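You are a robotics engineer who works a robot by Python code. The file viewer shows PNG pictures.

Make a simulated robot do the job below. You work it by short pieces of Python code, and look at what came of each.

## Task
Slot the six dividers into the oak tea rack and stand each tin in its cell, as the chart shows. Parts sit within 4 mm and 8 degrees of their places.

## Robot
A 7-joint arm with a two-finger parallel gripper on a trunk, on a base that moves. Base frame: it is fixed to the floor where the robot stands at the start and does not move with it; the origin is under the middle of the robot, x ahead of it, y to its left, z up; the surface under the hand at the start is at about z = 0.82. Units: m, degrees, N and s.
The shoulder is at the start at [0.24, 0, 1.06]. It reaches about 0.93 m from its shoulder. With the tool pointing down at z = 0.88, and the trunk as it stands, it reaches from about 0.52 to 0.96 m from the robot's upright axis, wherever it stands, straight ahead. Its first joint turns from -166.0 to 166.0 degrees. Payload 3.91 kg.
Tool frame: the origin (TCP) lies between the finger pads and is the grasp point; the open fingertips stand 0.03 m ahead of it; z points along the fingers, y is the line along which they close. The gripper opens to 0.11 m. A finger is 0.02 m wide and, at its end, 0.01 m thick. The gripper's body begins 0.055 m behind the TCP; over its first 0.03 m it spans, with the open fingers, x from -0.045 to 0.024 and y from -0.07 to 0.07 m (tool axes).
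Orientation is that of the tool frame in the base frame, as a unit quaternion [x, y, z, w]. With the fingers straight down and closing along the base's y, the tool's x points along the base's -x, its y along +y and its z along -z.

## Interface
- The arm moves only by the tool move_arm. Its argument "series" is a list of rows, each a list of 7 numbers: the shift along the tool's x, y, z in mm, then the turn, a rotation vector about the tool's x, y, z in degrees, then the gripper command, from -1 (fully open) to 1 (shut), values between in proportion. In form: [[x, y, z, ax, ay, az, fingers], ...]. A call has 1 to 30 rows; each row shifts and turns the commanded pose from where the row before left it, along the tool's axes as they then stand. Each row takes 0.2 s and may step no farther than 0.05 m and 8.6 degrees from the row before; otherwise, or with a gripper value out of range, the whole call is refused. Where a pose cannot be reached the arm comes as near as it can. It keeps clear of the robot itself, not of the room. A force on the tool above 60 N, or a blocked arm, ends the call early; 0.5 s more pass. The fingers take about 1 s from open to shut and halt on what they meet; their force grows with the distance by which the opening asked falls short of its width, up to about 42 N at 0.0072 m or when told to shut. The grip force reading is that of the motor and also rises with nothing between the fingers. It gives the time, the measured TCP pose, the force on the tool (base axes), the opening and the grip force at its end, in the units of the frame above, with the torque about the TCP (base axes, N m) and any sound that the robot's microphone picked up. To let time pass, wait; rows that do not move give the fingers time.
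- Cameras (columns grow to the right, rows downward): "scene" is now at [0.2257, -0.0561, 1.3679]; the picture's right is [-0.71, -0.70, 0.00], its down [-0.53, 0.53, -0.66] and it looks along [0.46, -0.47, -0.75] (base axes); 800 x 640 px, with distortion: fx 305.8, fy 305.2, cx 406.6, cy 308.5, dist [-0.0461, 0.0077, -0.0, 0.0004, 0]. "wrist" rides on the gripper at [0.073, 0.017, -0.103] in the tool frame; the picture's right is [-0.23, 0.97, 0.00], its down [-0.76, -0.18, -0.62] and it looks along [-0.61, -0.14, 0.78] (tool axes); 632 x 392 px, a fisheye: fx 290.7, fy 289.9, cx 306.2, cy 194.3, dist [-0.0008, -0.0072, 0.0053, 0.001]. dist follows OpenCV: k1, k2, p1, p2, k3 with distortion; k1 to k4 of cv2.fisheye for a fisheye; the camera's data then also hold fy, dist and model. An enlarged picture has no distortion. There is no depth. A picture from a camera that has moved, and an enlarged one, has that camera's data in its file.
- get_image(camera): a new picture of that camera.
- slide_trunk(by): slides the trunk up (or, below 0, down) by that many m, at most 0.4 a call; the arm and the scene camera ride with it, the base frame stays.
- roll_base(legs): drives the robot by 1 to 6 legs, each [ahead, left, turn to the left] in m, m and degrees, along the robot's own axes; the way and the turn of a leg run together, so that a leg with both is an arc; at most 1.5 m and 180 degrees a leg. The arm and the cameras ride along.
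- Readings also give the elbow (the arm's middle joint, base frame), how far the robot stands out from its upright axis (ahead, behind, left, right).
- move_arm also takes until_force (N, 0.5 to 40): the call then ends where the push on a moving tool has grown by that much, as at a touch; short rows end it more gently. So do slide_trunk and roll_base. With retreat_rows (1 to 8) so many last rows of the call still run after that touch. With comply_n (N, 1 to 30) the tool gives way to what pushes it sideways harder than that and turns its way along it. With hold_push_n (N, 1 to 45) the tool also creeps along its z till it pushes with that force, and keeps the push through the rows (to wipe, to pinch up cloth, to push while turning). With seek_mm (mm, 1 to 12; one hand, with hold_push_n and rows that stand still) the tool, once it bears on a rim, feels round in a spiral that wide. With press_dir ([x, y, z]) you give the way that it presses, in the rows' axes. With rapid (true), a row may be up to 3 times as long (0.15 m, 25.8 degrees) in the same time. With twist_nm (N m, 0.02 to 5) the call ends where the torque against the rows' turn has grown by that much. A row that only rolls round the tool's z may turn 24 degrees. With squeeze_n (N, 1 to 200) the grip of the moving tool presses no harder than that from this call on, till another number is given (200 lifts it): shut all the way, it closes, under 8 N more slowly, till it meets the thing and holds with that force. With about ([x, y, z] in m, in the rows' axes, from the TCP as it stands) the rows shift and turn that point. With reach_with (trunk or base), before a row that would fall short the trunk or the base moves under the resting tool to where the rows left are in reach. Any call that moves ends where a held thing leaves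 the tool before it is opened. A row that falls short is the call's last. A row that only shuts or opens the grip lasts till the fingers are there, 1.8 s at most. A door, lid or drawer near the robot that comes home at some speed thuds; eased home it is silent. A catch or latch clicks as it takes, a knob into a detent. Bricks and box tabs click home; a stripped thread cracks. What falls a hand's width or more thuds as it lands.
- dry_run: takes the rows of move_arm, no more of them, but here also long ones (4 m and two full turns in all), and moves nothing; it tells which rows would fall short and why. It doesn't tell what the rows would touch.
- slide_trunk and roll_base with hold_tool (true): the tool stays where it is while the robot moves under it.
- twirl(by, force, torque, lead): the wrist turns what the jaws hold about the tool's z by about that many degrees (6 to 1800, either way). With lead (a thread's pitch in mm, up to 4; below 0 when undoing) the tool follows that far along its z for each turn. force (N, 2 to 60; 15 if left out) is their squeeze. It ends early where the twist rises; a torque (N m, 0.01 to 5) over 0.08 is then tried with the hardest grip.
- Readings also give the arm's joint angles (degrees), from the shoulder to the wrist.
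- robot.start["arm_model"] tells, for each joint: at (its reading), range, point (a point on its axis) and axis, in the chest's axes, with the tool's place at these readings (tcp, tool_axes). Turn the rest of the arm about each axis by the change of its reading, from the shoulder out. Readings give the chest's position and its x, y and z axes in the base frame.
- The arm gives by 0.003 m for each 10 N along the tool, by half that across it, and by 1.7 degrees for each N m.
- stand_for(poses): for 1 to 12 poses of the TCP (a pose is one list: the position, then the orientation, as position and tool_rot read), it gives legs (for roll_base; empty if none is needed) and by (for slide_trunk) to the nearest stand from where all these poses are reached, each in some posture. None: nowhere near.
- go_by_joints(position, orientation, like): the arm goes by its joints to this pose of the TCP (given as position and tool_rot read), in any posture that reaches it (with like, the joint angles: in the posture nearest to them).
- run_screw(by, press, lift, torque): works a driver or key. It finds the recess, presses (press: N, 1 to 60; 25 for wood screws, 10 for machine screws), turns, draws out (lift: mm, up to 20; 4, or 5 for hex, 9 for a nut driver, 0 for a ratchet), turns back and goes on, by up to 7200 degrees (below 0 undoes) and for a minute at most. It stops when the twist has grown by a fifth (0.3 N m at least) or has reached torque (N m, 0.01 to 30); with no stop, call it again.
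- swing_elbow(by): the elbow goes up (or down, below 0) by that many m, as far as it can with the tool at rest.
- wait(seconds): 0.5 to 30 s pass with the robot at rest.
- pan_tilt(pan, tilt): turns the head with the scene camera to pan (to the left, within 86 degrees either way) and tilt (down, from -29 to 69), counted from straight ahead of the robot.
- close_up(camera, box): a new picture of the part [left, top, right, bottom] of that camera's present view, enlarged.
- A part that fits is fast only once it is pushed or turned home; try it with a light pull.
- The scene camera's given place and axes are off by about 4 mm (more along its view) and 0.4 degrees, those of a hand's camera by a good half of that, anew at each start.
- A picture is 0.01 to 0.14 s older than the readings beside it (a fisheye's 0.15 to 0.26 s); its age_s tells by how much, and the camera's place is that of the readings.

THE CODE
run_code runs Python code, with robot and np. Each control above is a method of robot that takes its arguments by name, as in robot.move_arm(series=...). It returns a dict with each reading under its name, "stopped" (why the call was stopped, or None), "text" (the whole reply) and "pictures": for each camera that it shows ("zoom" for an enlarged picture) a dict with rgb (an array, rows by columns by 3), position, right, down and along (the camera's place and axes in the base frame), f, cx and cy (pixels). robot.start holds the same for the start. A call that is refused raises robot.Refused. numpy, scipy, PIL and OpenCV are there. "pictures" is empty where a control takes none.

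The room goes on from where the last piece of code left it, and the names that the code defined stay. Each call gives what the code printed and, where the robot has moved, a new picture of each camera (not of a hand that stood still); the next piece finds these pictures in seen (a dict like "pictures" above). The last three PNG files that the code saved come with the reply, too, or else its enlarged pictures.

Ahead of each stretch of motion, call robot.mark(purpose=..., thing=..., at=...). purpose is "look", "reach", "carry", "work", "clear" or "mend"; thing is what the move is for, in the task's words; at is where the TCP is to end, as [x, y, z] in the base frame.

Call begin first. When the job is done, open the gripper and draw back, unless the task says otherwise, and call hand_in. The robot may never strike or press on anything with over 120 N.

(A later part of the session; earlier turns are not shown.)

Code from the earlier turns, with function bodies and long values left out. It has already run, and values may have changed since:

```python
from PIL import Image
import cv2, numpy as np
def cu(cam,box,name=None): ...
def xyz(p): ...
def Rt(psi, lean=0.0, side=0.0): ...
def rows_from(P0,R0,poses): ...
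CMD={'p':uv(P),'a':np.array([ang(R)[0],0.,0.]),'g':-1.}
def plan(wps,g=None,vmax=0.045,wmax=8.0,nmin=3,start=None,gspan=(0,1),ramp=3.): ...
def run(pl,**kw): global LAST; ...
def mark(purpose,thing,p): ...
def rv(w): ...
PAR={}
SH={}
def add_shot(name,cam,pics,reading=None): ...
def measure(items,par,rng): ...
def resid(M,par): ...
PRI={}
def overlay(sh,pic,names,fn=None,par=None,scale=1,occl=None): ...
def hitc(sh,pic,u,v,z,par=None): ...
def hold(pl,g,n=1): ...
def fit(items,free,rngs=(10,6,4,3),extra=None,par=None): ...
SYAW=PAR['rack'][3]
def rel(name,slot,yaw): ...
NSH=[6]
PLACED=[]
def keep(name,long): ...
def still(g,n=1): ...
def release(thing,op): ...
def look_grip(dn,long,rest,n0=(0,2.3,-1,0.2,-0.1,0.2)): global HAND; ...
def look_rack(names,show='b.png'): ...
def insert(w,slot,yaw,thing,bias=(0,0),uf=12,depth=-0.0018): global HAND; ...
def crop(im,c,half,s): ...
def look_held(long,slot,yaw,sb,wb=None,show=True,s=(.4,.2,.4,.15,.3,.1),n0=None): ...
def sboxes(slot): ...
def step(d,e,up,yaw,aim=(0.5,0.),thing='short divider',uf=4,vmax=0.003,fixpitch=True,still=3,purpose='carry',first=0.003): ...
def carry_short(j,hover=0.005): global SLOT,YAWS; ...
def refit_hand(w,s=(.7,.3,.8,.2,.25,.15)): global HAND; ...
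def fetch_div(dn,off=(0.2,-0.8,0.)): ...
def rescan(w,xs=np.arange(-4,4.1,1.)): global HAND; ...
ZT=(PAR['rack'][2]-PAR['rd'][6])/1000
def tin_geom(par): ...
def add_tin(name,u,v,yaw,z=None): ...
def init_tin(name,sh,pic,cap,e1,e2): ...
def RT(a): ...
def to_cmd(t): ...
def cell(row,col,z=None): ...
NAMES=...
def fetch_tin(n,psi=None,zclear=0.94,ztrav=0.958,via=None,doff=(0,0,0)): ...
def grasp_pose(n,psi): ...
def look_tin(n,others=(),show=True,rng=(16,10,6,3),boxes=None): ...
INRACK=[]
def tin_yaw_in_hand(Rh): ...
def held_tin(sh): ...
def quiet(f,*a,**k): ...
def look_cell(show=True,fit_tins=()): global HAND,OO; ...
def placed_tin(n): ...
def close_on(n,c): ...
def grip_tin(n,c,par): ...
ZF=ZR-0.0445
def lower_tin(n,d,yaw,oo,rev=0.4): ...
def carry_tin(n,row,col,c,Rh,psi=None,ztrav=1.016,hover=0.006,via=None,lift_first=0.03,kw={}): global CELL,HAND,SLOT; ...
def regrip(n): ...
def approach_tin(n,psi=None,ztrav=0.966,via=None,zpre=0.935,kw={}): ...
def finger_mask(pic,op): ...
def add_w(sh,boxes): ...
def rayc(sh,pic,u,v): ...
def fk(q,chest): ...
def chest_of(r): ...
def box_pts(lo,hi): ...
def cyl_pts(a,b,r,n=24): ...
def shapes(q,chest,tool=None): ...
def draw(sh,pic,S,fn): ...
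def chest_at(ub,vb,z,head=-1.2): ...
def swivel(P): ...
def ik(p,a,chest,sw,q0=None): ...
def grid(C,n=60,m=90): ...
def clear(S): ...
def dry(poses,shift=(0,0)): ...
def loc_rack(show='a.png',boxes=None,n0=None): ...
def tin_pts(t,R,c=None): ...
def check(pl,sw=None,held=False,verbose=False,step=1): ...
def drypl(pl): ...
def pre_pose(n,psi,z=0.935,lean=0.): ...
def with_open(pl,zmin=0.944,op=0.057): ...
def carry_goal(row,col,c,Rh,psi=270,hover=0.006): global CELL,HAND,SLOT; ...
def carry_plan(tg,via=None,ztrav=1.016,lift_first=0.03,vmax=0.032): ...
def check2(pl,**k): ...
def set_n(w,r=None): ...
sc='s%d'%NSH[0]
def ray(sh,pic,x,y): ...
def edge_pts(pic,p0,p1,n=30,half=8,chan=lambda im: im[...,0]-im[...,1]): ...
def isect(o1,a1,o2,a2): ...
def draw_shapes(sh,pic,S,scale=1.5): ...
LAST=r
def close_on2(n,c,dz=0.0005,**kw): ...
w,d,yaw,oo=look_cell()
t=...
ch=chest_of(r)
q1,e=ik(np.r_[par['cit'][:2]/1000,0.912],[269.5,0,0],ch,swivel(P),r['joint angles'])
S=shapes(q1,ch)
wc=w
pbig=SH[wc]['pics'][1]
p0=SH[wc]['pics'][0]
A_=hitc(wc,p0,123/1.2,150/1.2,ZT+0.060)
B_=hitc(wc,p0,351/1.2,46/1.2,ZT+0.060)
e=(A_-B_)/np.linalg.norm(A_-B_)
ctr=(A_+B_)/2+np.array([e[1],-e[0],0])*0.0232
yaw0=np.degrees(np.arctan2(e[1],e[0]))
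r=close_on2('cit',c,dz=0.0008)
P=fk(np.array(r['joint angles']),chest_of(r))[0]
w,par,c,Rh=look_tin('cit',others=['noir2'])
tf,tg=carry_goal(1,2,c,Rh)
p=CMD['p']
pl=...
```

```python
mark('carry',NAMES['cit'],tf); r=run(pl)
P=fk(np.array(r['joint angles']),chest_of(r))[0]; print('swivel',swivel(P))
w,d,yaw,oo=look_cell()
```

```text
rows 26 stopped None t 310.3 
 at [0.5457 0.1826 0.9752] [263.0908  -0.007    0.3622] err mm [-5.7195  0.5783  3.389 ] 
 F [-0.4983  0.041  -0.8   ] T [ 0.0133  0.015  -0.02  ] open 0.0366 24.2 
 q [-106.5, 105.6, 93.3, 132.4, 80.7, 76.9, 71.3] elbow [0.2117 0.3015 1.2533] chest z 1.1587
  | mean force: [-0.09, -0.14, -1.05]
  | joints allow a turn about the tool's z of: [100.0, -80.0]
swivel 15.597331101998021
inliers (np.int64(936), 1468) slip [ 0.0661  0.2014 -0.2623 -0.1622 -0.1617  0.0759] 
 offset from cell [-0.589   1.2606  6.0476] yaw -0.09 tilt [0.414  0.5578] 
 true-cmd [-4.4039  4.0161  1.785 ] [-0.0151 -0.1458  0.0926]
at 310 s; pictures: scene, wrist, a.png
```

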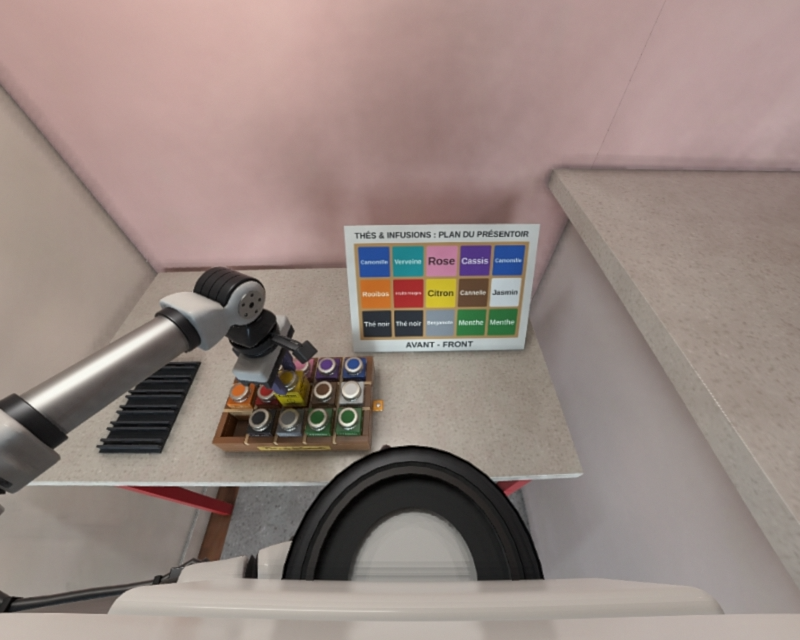

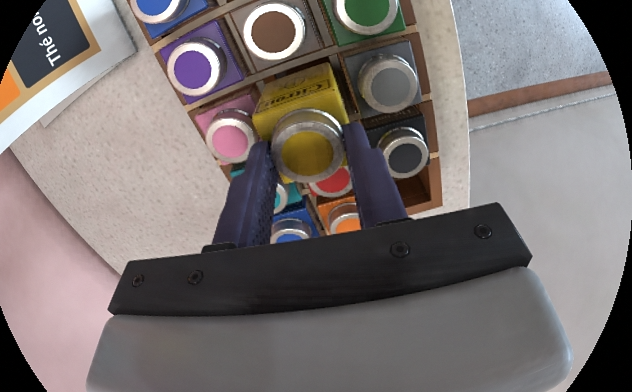

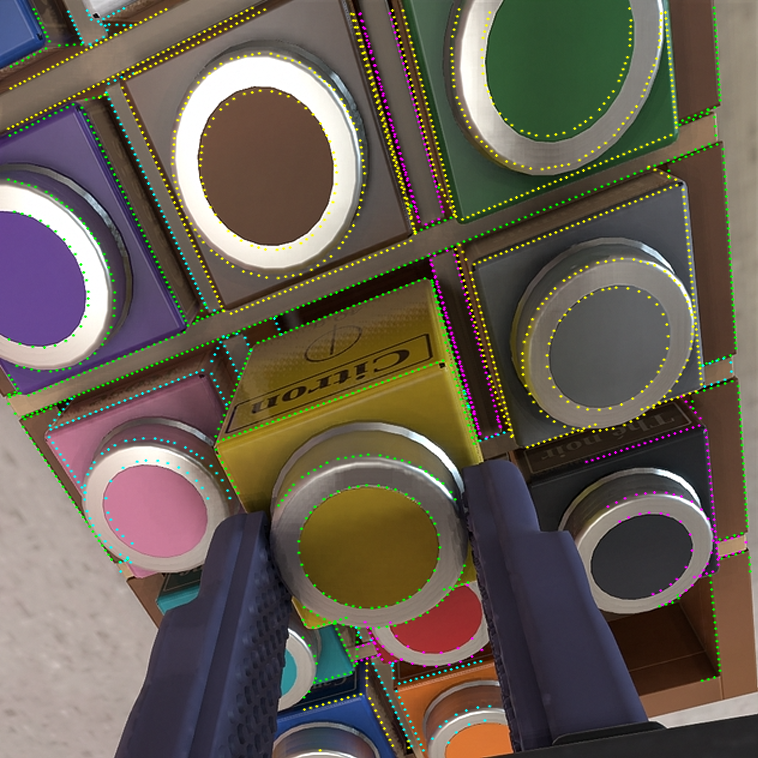

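```python
if lower_tin('cit',d,yaw,oo,rev=0.5):
    release(NAMES['cit'],0.045); placed_tin('cit')
    P=fk(np.array(LAST['joint angles']),chest_of(LAST))[0]; print('swivel',swivel(P))
    t,tg=pre_pose('noir2',270.5,z=0.941); p=CMD['p']; a=CMD['a']; print(tg)
    pl=with_open(plan([(p[0],p[1],0.944),(p[0]+0.035,p[1]-0.001,0.984,264),(0.70,0.177,1.046,266),(0.84,0.16,1.072,268.5),(0.934,0.112,1.068,269.5),(0.946,-0.02,1.03,270),(tg[0]+0.001,tg[1]+0.028,0.98,270.5),tg],vmax=0.039,wmax=7.5,ramp=3.8))
    m,wl=check2(pl); drypl(pl)
```

```text
rows 13 stopped None t 313.1 
 at [0.5458 0.1815 0.925 ] [263.0908  -0.007    0.3622] err mm [-6.2462  0.2978  3.7366] 
 F [-0.2569 -0.4404 -0.8   ] T [0.0274 0.0158 0.    ] open 0.0366 24.3 
 q [-104.5, 102.3, 100.8, 132.4, 88.2, 73.5, 69.3] elbow [0.2228 0.3066 1.2312] chest z 1.1587
  | joints allow a turn about the tool's z of: [100.0, -240.0]
short of the floor by 0.3 mm
rows 1 stopped None t 314.1 
 at [0.546  0.1814 0.9247] [263.0908  -0.007    0.3622] err mm [-6.0302  0.2399  3.4366] 
 F [-0.2414  0.4814 -0.5   ] T [ 0.0017 -0.0282 -0.01  ] open 0.0445 0.1 
 q [-104.4, 102.3, 100.9, 132.3, 88.3, 73.5, 69.2] elbow [0.2233 0.3113 1.2297] chest z 1.1587
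  | mean force: [0.0, 0.22, -0.74]
  | joints allow a turn about the tool's z of: [100.0, -240.0]
swivel 15.691794415917196
[  0.9444  -0.2207   0.941  270.5     -0.15     0.    ]
rows 27 min ((28, 'fing', 53), 12.5, array([0.915, 0.126, 1.071]), array([269.,   0.,   0.]), np.float64(4.440892098500626e-13)) wall 27 ik 0.0
[80, 80, 80, 80, 70, 70, 57, 54, 54, 50, 46, 40, 37, 37, 33, 35, 35, 35, 35, 34, 34, 33, 33, 33, 33, 33, 33]
every row is in reach
at 314 s; pictures: scene, wrist
```

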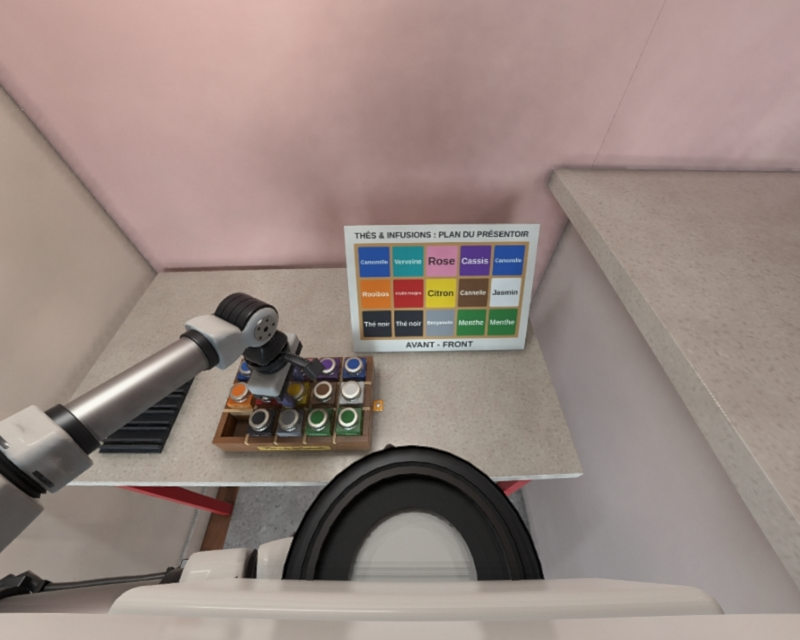

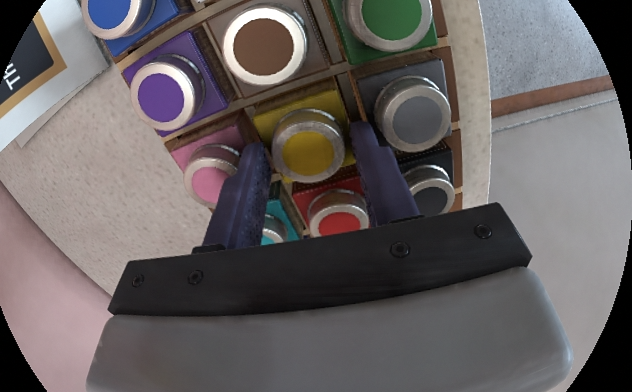

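```python
mark('reach',NAMES['noir2'],t); r=run(pl); w,par,c,Rh=look_tin('noir2')
P=fk(np.array(r['joint angles']),chest_of(r))[0]; print('swivel',swivel(P),P[5])
ch=chest_of(r); q1,e=ik(np.r_[par['noir2'][:2]/1000,0.912],[270.5,0,0],ch,swivel(P),r['joint angles']); S=shapes(q1,ch); print(clear(S), clear({k:S[k] for k in ['fore']}), fk(q1,ch)[0][[3,5]])
```

```text
rows 27 stopped None t 319.6 
 at [ 0.9372 -0.2195  0.9478] [270.3734   0.23     0.2799] err mm [-7.1859  1.1391  6.8   ] 
 F [0.9134 0.1256 0.6   ] T [ 0.0291 -0.0124  0.01  ] open 0.0565 0.0 
 q [-8.7, 94.4, 101.8, 46.3, 78.6, 84.3, 51.9] elbow [ 0.6319 -0.0276  1.1773] chest z 1.1587
  | mean force: [-0.12, -0.01, 0.03]
  | joints allow a turn about the tool's z of: [120.0, -230.0]
n 249 med 0.34
noir2 seen [ 941.5528 -221.0111  813.6076    6.3698    0.1285   -0.0475] was [ 940.8191 -219.5069  815.5889    6.2315] 
  in tool [  0.4612  -0.7864 129.4515] angles [-84.3452   0.3149   0.0152]
swivel 12.581944312301296 [ 0.9372 -0.2201  1.152 ]
(10, 'block', 29) (17, 'fore', 154) [[ 0.6327 -0.0376  1.1595]
 [ 0.9416 -0.221   1.117 ]]
at 320 s; pictures: scene, wrist, a.png
```

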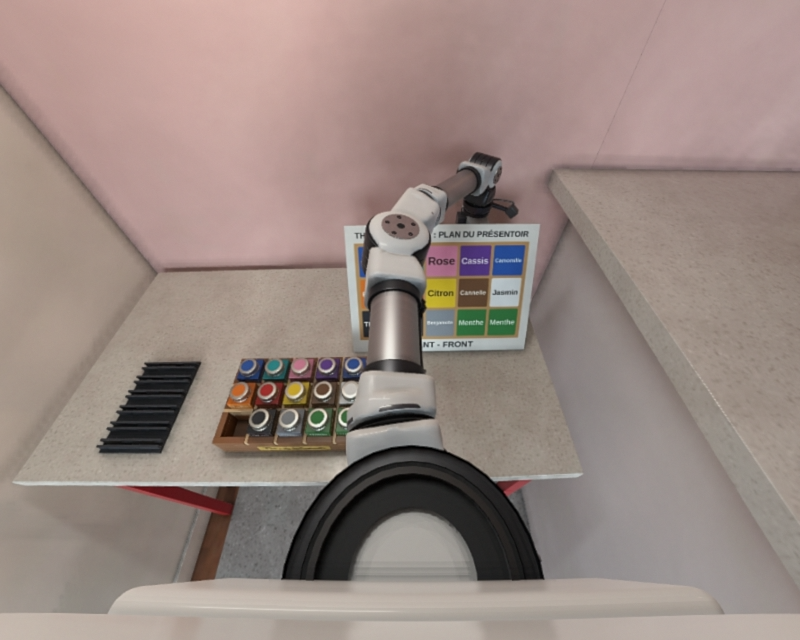

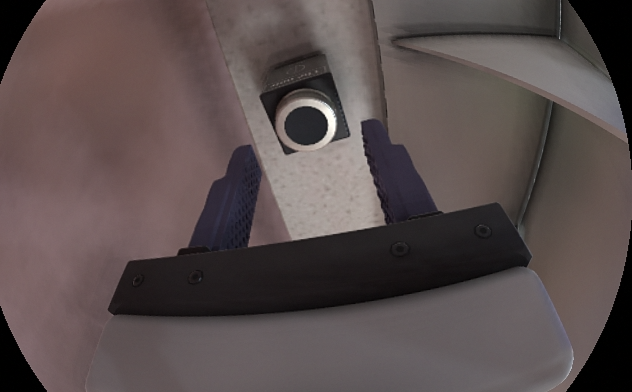

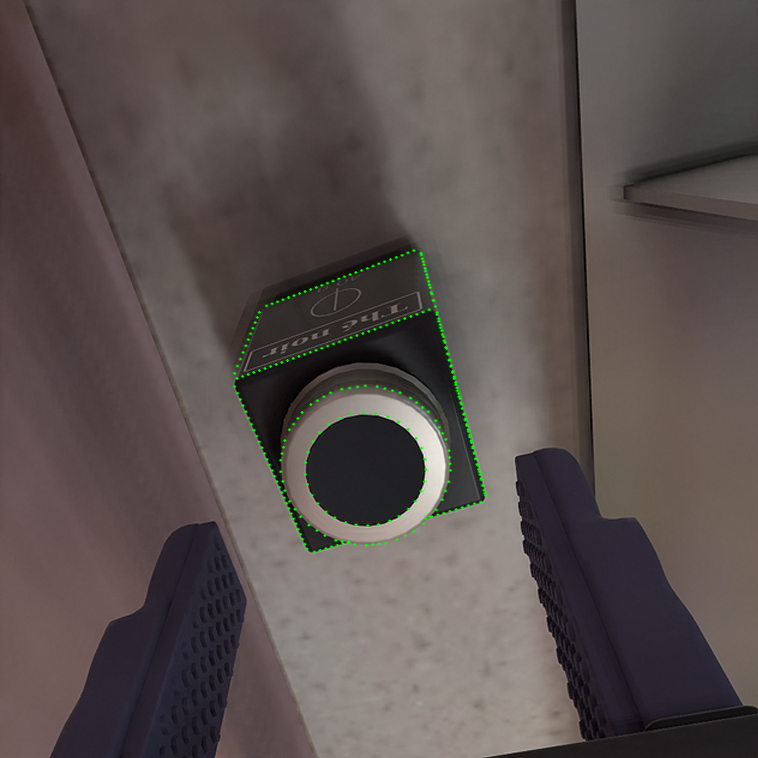

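```python
r=close_on2('noir2',c,dz=0.0008)
P=fk(np.array(r['joint angles']),chest_of(r))[0]; print('swivel',swivel(P),P[5])
PAR['noir2'][:2]=par['noir2'][:2]; PAR['noir2'][3]=par['noir2'][3]
w,par,c,Rh=look_tin('noir2')
tf,tg=carry_goal(2,0,c,Rh); tg[:2]+=[0.0005,-0.001]; print(tf,tg); p=CMD['p']; a=CMD['a']
pl0=plan([(p[0]+0.001,p[1]+0.005,p[2]+0.022),(0.946,p[1]+0.08,0.98),(0.944,0.05,1.02,270),(0.918,0.165,1.045,269.5),(0.82,0.22,1.048,268.5),(0.67,0.265,1.034,266.5),(tg[0]+0.028,tg[1]-0.003,1.018,tg[3]+0.1),(tg[0],tg[1],tg[2]+0.031,*tg[3:]),tg],vmax=0.043,wmax=7.5,ramp=4)
pl=hold(pl0,1.,3); print(len(pl))
m,wl=check2(pl,held=True); drypl(pl0+[(np.r_[tg[:2],tg[2]-0.053,tg[3:]],1.)])
```

```text
rows 8 stopped None t 322.3 
 at [ 0.9392 -0.2222  0.9155] [270.3734   0.23     0.2799] err mm [-5.9781 -0.4024  5.9547] 
 F [ 0.391  -0.6141  0.5   ] T [ 0.0083 -0.0208  0.02  ] open 0.0362 24.2 
 q [-7.9, 91.8, 102.7, 44.9, 79.7, 82.1, 52.4] elbow [ 0.6342 -0.0342  1.1614] chest z 1.1587
  | mean force: [0.23, -0.03, 0.1]
  | joints allow a turn about the tool's z of: [120.0, -230.0]
swivel 12.449199633269885 [ 0.9384 -0.2213  1.1206]
n 207 med 0.57
noir2 seen [ 941.6909 -220.7971  813.1996    6.281     0.2652   -0.0385] was [ 941.5528 -221.0111  815.5889    6.3698] 
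  in tool [-0.5981  0.0006 98.4018] angles [-84.3106   0.3251   0.1474]
[  0.4906   0.2931   0.9237 264.6753   0.       0.    ] [  0.4949   0.2918   0.9722 264.6753  -0.15     0.    ]
28
rows 28 min ((13, 'block', 28), 0.5, array([ 0.942, -0.221,  0.917]), array([270.,   0.,   0.]), np.float64(6.8833827526759706e-12)) wall 27 ik 0.0
[18, 34, 35, 35, 35, 35, 35, 34, 33, 29, 27, 55, 56, 57, 56, 73, 80, 80, 80, 80, 80, 80, 80, 80, 80, 80, 80, 80]
every row is in reach
at 322 s; pictures: scene, wrist, a.png
```

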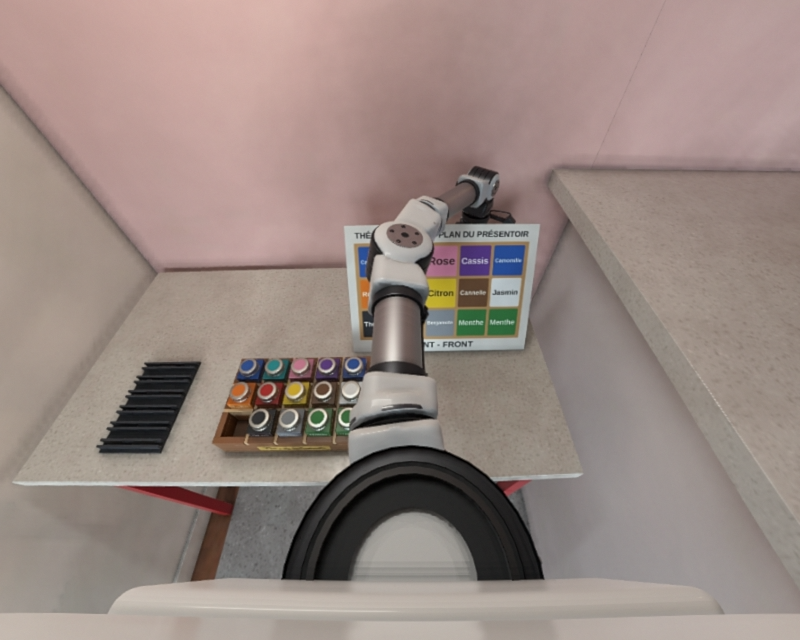

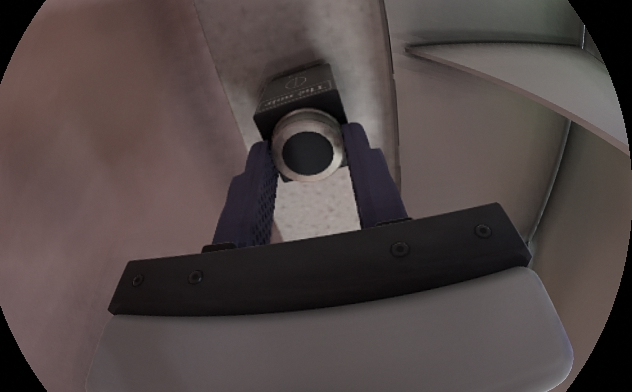

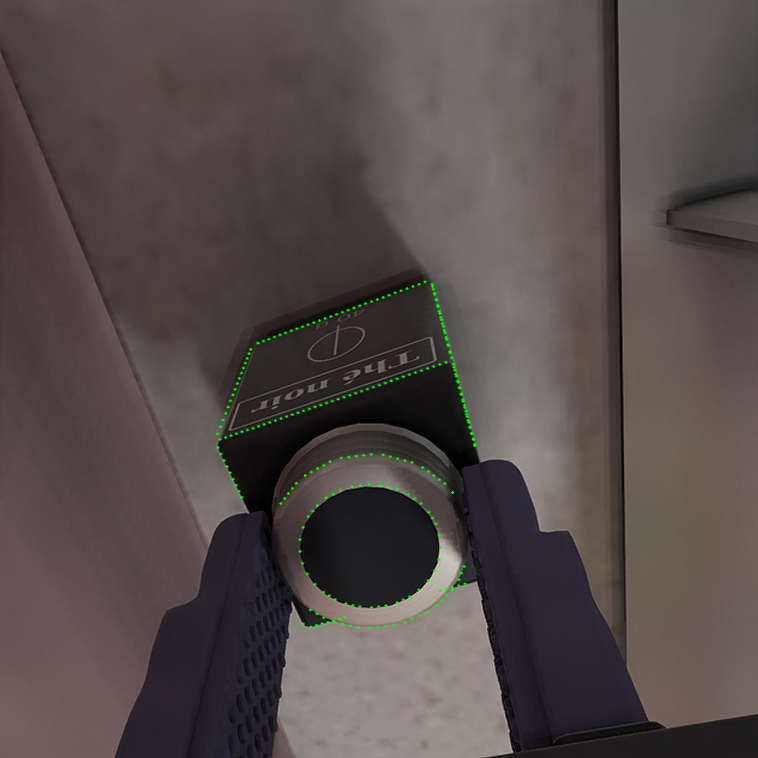

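```python
for vm in (0.039,0.040,0.041,0.042,0.043):
    pl0=plan([(p[0]+0.001,p[1]+0.005,p[2]+0.022),(0.946,p[1]+0.08,0.98),(0.944,0.05,1.02,270),(0.918,0.165,1.045,269.5),(0.82,0.22,1.048,268.5),(0.67,0.265,1.036,266.5),(tg[0]+0.028,tg[1]-0.003,1.021,tg[3]+0.1),(tg[0],tg[1],tg[2]+0.032,*tg[3:]),tg],vmax=vm,wmax=7.5,ramp=4.3)
    if len(pl0)<=27: break
pl=hold(pl0,1.,3); m,wl=check2(pl,held=True)
mark('carry',NAMES['noir2'],tf); r=run(pl)
w,d,yaw,oo=look_cell()
```

```text
rows 30 min ((13, 'block', 28), 0.5, array([ 0.942, -0.221,  0.916]), array([270.,   0.,   0.]), np.float64(5.662137425588298e-12)) wall 27 ik 0.0
[16, 34, 35, 35, 35, 35, 35, 35, 34, 33, 27, 32, 55, 56, 57, 57, 68, 80, 80, 80, 80, 80, 80, 80, 80, 80, 80, 80, 80, 80]
rows 30 stopped None t 329.0 
 at [0.4916 0.2928 0.9745] [264.3218  -0.2181   0.0706] err mm [-3.3387  0.978   2.2758] 
 F [ 0.3318  0.3741 -0.9   ] T [-0.015   0.0133  0.02  ] open 0.0362 24.7 
 q [-117.1, 72.1, 76.9, 124.0, 98.3, 110.4, 91.2] elbow [0.152  0.285  1.0581] chest z 1.1612
  | mean force: [0.2, 0.07, -0.59]
  | joints allow a turn about the tool's z of: [30.0, -260.0]
inliers (np.int64(565), 1190) slip [ 0.026   0.5195 -0.1904 -0.3254  0.04    0.2855] 
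 offset from cell [-0.5126  1.1924  6.3424] yaw -0.22 tilt [0.4933 0.8822] 
 true-cmd [-3.6013  5.0665  2.1439] [ 0.069   0.0126 -0.4219]
at 329 s; pictures: scene, wrist, a.png
```

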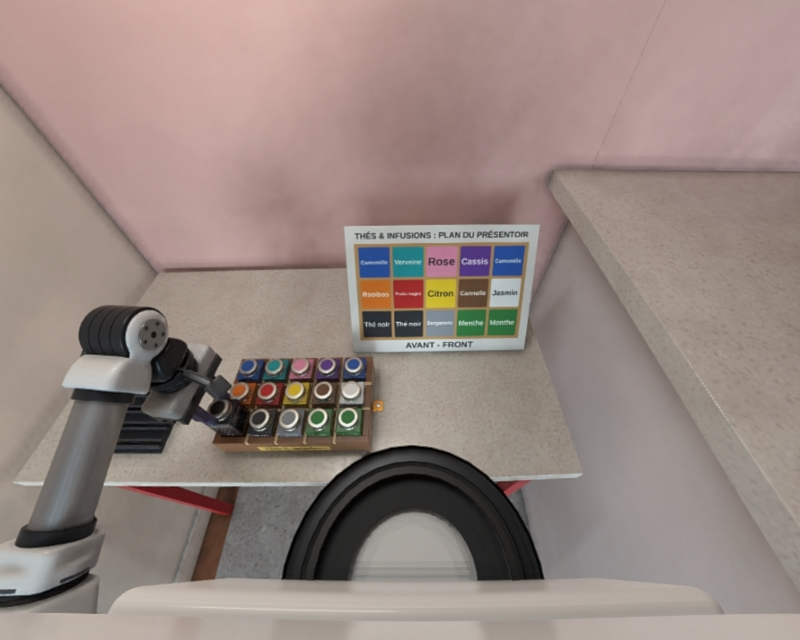

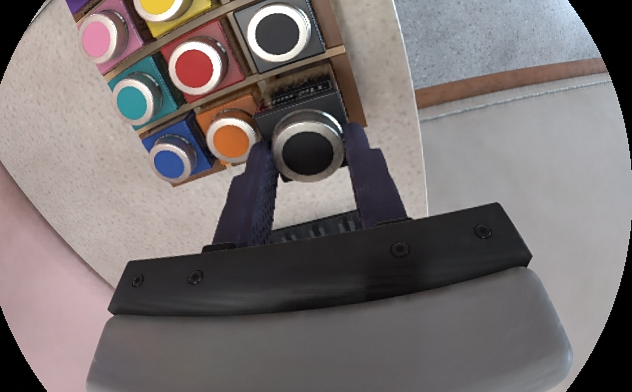

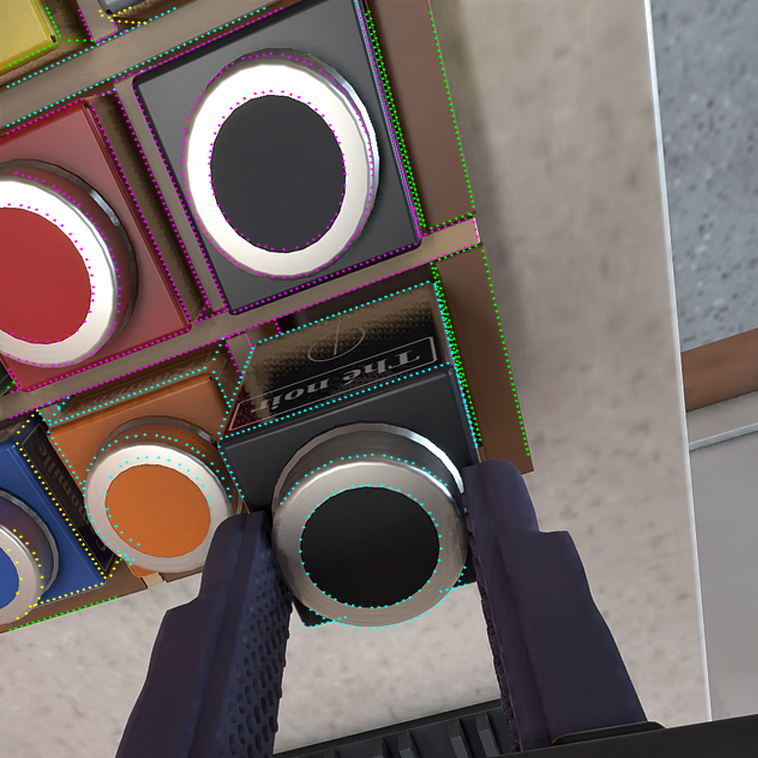

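```python
p=CMD['p'];a=CMD['a']
rr=robot.dry_run(series=rows_from(xyz(p),Rt(*a),[(xyz(p+[0.0005,-0.0005,-0.005*k]),Rt(*a),1.) for k in range(1,12)])); print(rr['text'])
if 'every row is in reach' in rr['text'] and lower_tin('noir2',d,yaw,oo,rev=0.35):
    release(NAMES['noir2'],0.045); placed_tin('noir2')
```

```text
every row is in reach
rows 13 stopped None t 331.8 
 at [0.4899 0.2917 0.9254] [264.3217  -0.1091   0.0353] err mm [-5.4895  0.4241  4.0183] 
 F [-0.4066 -0.3077  2.8   ] T [-0.0357  0.0049 -0.02  ] open 0.0362 25.0 
 q [-117.8, 61.0, 78.3, 124.0, 109.5, 114.6, 95.8] elbow [0.1555 0.2556 0.9921] chest z 1.1606
  | joints allow a turn about the tool's z of: [10.0, -260.0]
short of the floor by 1.7 mm
rows 1 stopped None t 332.8 
 at [0.491  0.2922 0.9235] [264.3217  -0.1091   0.0353] err mm [-4.4604  0.9817  2.1183] 
 F [ 0.0819  0.9966 -0.4   ] T [-0.0008  0.0141 -0.04  ] open 0.0445 0.2 
 q [-117.9, 60.9, 78.6, 124.0, 109.8, 114.4, 95.9] elbow [0.1554 0.259  0.9911] chest z 1.1605
  | mean force: [-0.23, 0.15, 1.2]
  | joints allow a turn about the tool's z of: [10.0, -260.0]
at 333 s; pictures: scene, wrist
```

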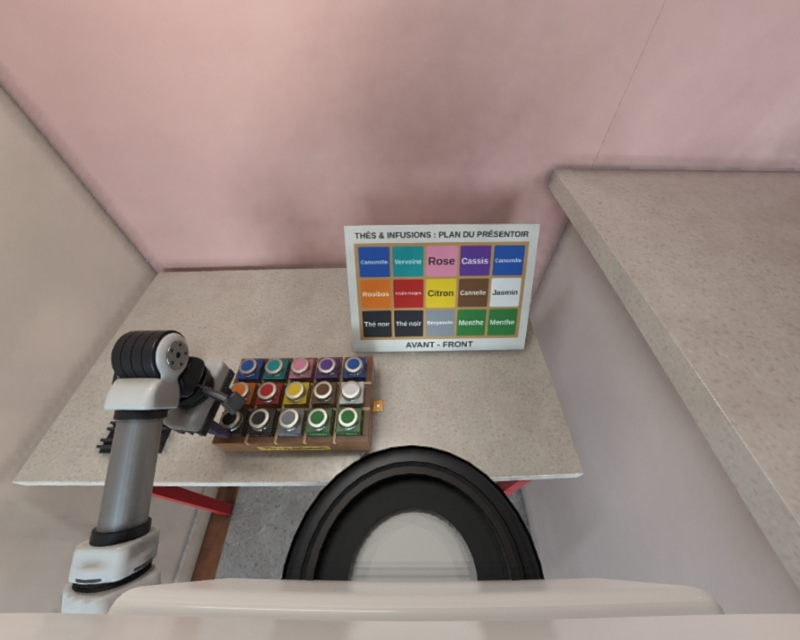

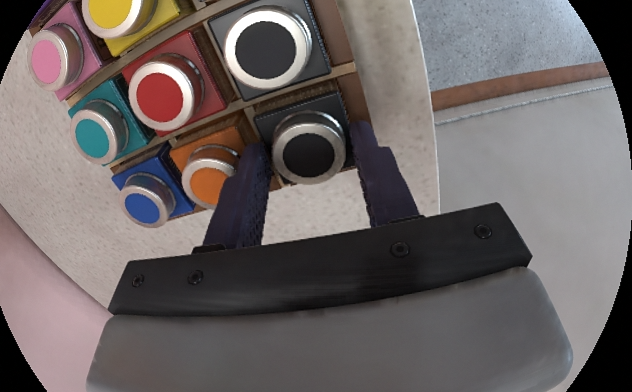

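```python
p=CMD['p'];a=CMD['a']; end=(0.555,0.28,1.08,268)
pl0=plan([(p[0],p[1],0.948),(p[0]+0.012,p[1]-0.002,1.0),end],vmax=0.03,ramp=3)
pl=[];prev=p[2]
for q,g in pl0:
    pl.append((q,-1. if prev>0.95 else g)); prev=q[2]
pl=hold(pl,-1.,3); drypl(pl)
mark('clear',NAMES['noir2'],np.array(end)); r=run(pl)
ps=[cu('scene',b) for b in ([205,335,390,470],[210,345,310,455],[290,345,390,455])]
Image.fromarray(ps[0]['rgb']).save('a.png')
pw=cu('wrist',[90,0,520,250],'b.png')
```

```text
every row is in reach
rows 11 stopped None t 335.1 
 at [0.5502 0.282  1.083 ] [267.7998   0.0079   0.3621] err mm [-4.7819  2.0488  3.    ] 
 F [-0.5224 -0.7397  0.4   ] T [ 0.0158 -0.0274 -0.01  ] open 0.1094 0.1 
 q [-109.0, 97.9, 75.5, 115.4, 76.6, 98.9, 82.7] elbow [0.1936 0.308  1.2202] chest z 1.1604
  | mean force: [-0.39, 0.1, -0.38]
  | joints allow a turn about the tool's z of: [90.0, -110.0]
at 335 s; pictures: scene, wrist, a.png, b.png
```

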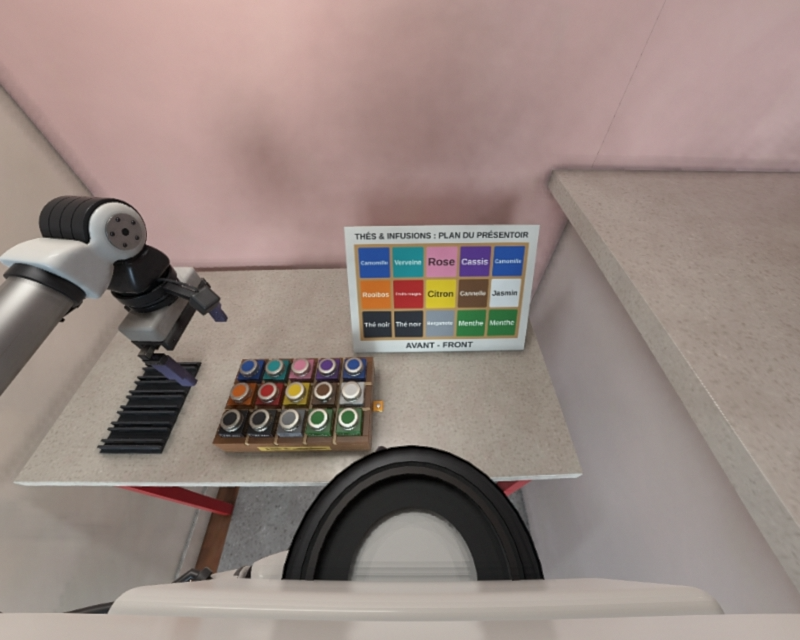

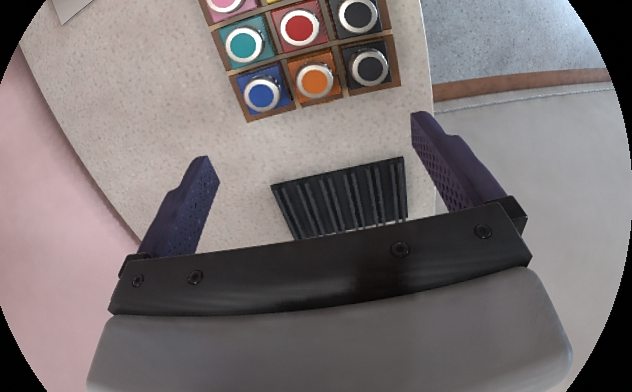

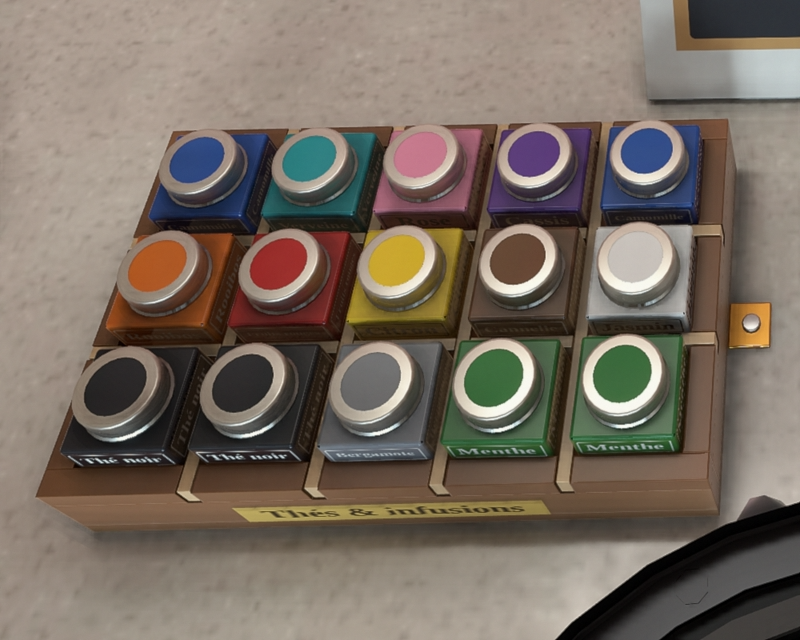

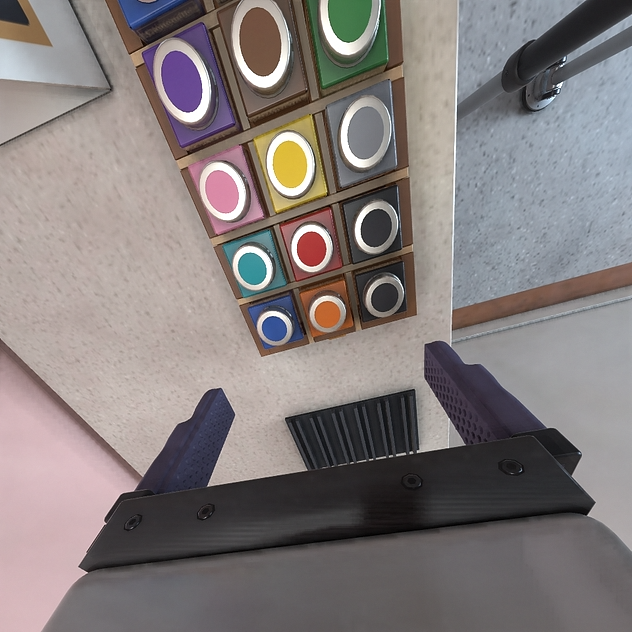

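```python
NSH[0]+=1; sf='s%d'%NSH[0]; add_shot(sf,'scene',ps); PAR['n_'+sf]=PAR['n_'+sc].copy()
oc=['rack']+PLACED+INRACK
quiet(fit,[(sf,n,oc) for n in ['rack']+PLACED],['n_'+sf],rngs=(12,8,5,3)); print(PAR['n_'+sf])
NSH[0]+=1; wf='w%d'%NSH[0]; add_w(wf,[[200,0,420,130],[90,0,520,250],[190,0,400,60]]); set_n(wf)
quiet(fit,[(wf,n,oc) for n in ['rack']+PLACED],['n_'+wf],rngs=(10,6,4,3)); print(PAR['n_'+wf])
WH={'cam2':(0,0),'verv':(0,1),'rose':(0,2),'cas':(0,3),'cam1':(0,4),'roo':(1,0),'red':(1,1),'cit':(1,2),'can':(1,3),'jas':(1,4),'noir2':(2,0),'noir1':(2,1),'berg':(2,2),'men1':(2,3),'men2':(2,4)}
for n,rc in WH.items(): PRI[n]=(PAR[n].copy(),np.array([4,4,4,5,.5,.5]))
for rngs in ((12,8,5),(5,3)):
    for n in WH: quiet(fit,[(sf,n,oc),(wf,n,oc)],[n],rngs=rngs)
for n,rc in WH.items():
    c_=cell(*rc); d_=rv([0,0,SYAW]).T@(PAR[n][:3]-np.r_[c_[:2],ZF]*1000); print('%-6s'%n,rc,np.round(d_,1),'|%.1f|'%np.hypot(*d_[:2]),'yaw %.1f'%(PAR[n][3]-SYAW),np.round(PAR[n][4:],1))
old={n:PAR[n].copy() for n in PLACED}
quiet(fit,[(s_,n,oc) for n in PLACED for s_ in (sf,wf)],PLACED,rngs=(5,3))
for n in PLACED: print(n,np.round(PAR[n],1),np.round(PAR[n]-old[n],1))
print('rack',PAR['rack'])
overlay(sf,ps[0],oc,'a.png',scale=1.5); overlay(wf,SH[wf]['pics'][0],oc,'b.png',scale=1.5)
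```

```text
[ 0.2783 -0.2252  0.075  -0.0359 -0.0881 -0.0291]
[3.1234 0.5423 0.427  0.0164 0.4285 0.2396]
cam2   (0, 0) [ 0.8 -0.2  0.2] |0.8| yaw 0.9 [-0.2  0.2]
verv   (0, 1) [ 0.2 -1.9  1.1] |1.9| yaw -0.5 [-1.  -0.2]
rose   (0, 2) [ 2.1  0.8 -0.5] |2.3| yaw 0.2 [-0.1 -0.3]
cas    (0, 3) [ 0.9  0.1 -1. ] |0.9| yaw -0.1 [ 0.1 -0.2]
cam1   (0, 4) [-0.9 -1.2  2.5] |1.5| yaw 0.2 [-0.1 -0.1]
roo    (1, 0) [1.  1.2 0.3] |1.6| yaw -0.3 [ 0.1 -0.1]
red    (1, 1) [-1.4 -2.   3.3] |2.4| yaw -0.1 [-0.7  0.3]
cit    (1, 2) [ 0.3 -0.   0.6] |0.3| yaw 0.4 [-0.4  0.3]
can    (1, 3) [ 0.5 -1.2  0.4] |1.3| yaw -0.0 [-0.2 -0.5]
jas    (1, 4) [-2.  -1.2  4.2] |2.3| yaw -0.0 [-0.  -0.2]
noir2  (2, 0) [ 1.   0.7 -0.7] |1.2| yaw -0.4 [-0.2 -0.8]
noir1  (2, 1) [ 1.7 -1.8 -0.2] |2.5| yaw 0.1 [-1.9 -1.3]
berg   (2, 2) [-0.5  0.8 -0.3] |1.0| yaw -0.3 [ 0.6 -0.4]
men1   (2, 3) [-0.7 -0.4 -0.5] |0.8| yaw 0.1 [-1.1  0.2]
men2   (2, 4) [ 0.7  1.4 -4.7] |1.6| yaw -0.3 [-0.   0.4]
LB [575.2 182.5 869.8   0.4   0.1  -0. ] [ 0.   0.   0.1  0.   0.  -0.3]
LF [519.3 182.3 869.4   0.4   0.1  -0.5] [-0.2  0.2 -0.3 -0.   0.  -0.7]
S1 [547.7  98.5 869.8 -89.6  -0.3  -0. ] [-0.3 -0.   0.2  0.1  0.  -0. ]
S2 [547.6 154.6 869.5 -89.7  -0.1  -0. ] [-0.3  0.1 -0.2 -0.1 -0.   0.1]
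S3 [547.4 210.2 869.6 -89.6   0.   -0. ] [-0.2  0.1  0.1  0.1  0.  -0.1]
S4 [546.6 266.1 869.9 -89.6  -0.    0. ] [ 0.  -0.4  0.1 -0.2  0.   0.2]
rack [547.1693 182.4401 869.8149   0.3647]
at 335 s; pictures: a.png, b.png
```

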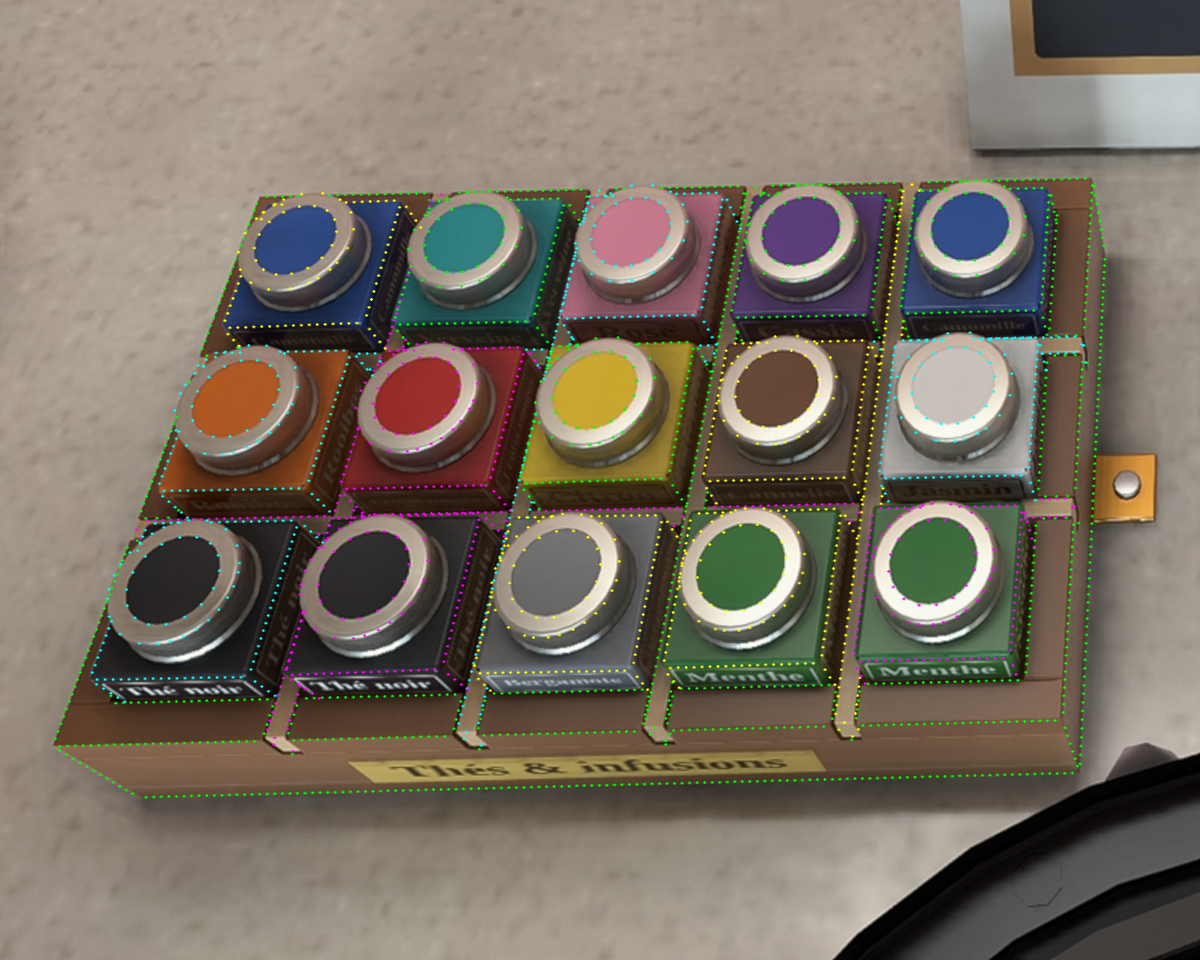

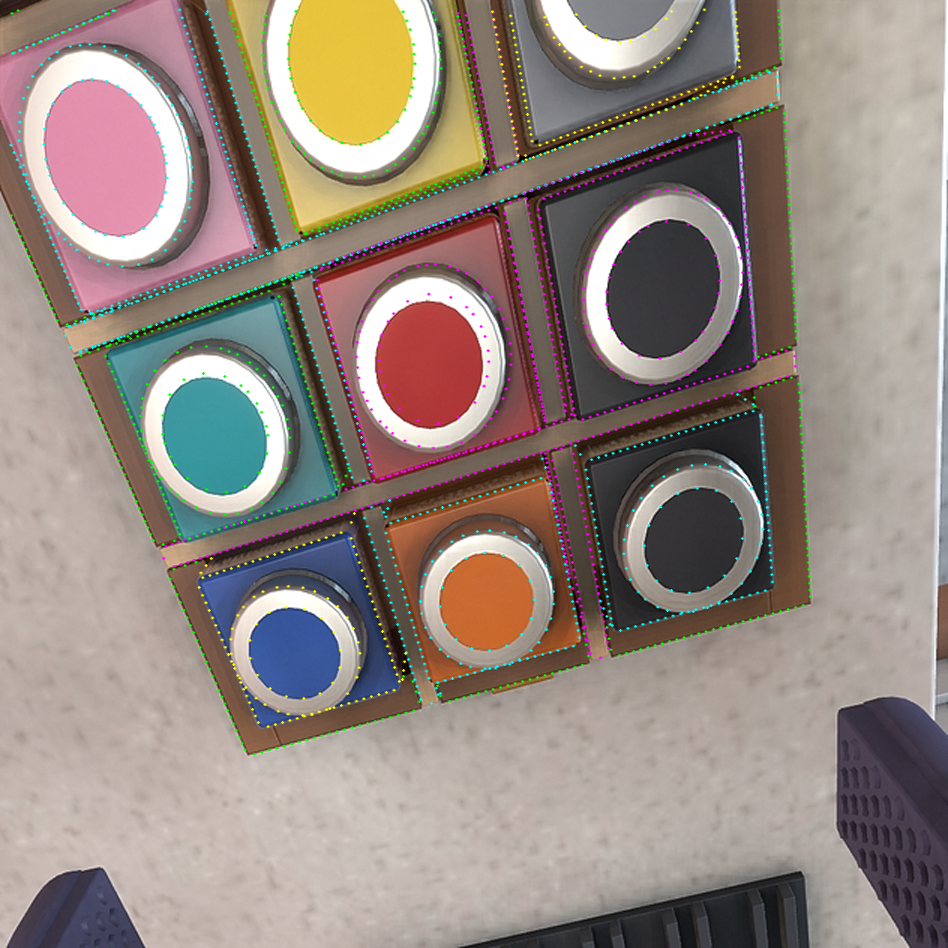

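```python
for n,rc in WH.items():
    c_=cell(*rc); PAR[n]=np.array([c_[0]*1000,c_[1]*1000,ZF*1000,SYAW,0,0]); PRI[n]=(PAR[n].copy(),np.array([4,4,.03,5,.01,.01]))
for rngs in ((12,8,5),(5,3)):
    for n in WH: quiet(fit,[(sf,n,oc),(wf,n,oc)],[n],rngs=rngs)
for n,rc in WH.items():
    c_=cell(*rc); d_=rv([0,0,SYAW]).T@(PAR[n][:3]-np.r_[c_[:2],ZF]*1000)
    x=np.concatenate(resid(measure([(sf,n,oc),(wf,n,oc)],PAR,4),PAR))
    print('%-6s'%n,rc,np.round(d_,1),'|%.1f|'%np.hypot(*d_[:2]),'yaw %.1f'%(PAR[n][3]-SYAW),'resid med %.2f n %d'%(np.median(np.abs(x)),len(x)))
overlay(sf,ps[2],oc,'a.png',scale=1.4); overlay(wf,SH[wf]['pics'][0],oc,'b.png',scale=1.4); cu('scene',[340,215,545,360],'c.png')
```

```text
cam2   (0, 0) [1.  0.1 0. ] |1.1| yaw 0.9 resid med 0.44 n 355
verv   (0, 1) [ 0.5 -0.   0. ] |0.5| yaw -0.8 resid med 0.84 n 485
rose   (0, 2) [ 1.6  0.9 -0. ] |1.9| yaw 0.2 resid med 0.56 n 587
cas    (0, 3) [ 0.2 -0.3 -0. ] |0.3| yaw 0.3 resid med 0.62 n 312
cam1   (0, 4) [ 0.4 -0.7  0. ] |0.8| yaw 0.4 resid med 0.43 n 173
roo    (1, 0) [0.9 1.3 0. ] |1.6| yaw -0.3 resid med 0.48 n 384
red    (1, 1) [ 0.6  0.2 -0. ] |0.7| yaw 0.4 resid med 0.60 n 505
cit    (1, 2) [0.8 0.5 0. ] |1.0| yaw 0.9 resid med 0.87 n 598
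can    (1, 3) [ 0.  -0.9 -0. ] |0.9| yaw 0.1 resid med 0.65 n 297
jas    (1, 4) [-0.4 -0.3  0. ] |0.5| yaw 0.4 resid med 0.85 n 176
noir2  (2, 0) [-0.1  0.6 -0. ] |0.6| yaw -0.0 resid med 0.89 n 405
noir1  (2, 1) [ 0.1  0.6 -0. ] |0.6| yaw -0.5 resid med 0.91 n 524
berg   (2, 2) [-0.9  0.5 -0. ] |1.0| yaw -0.4 resid med 1.43 n 596
men1   (2, 3) [-0.9  1.1 -0. ] |1.4| yaw -1.9 resid med 1.01 n 321
men2   (2, 4) [-0.4  0.5 -0. ] |0.6| yaw -1.4 resid med 1.09 n 192
at 335 s; pictures: a.png, b.png, c.png
```

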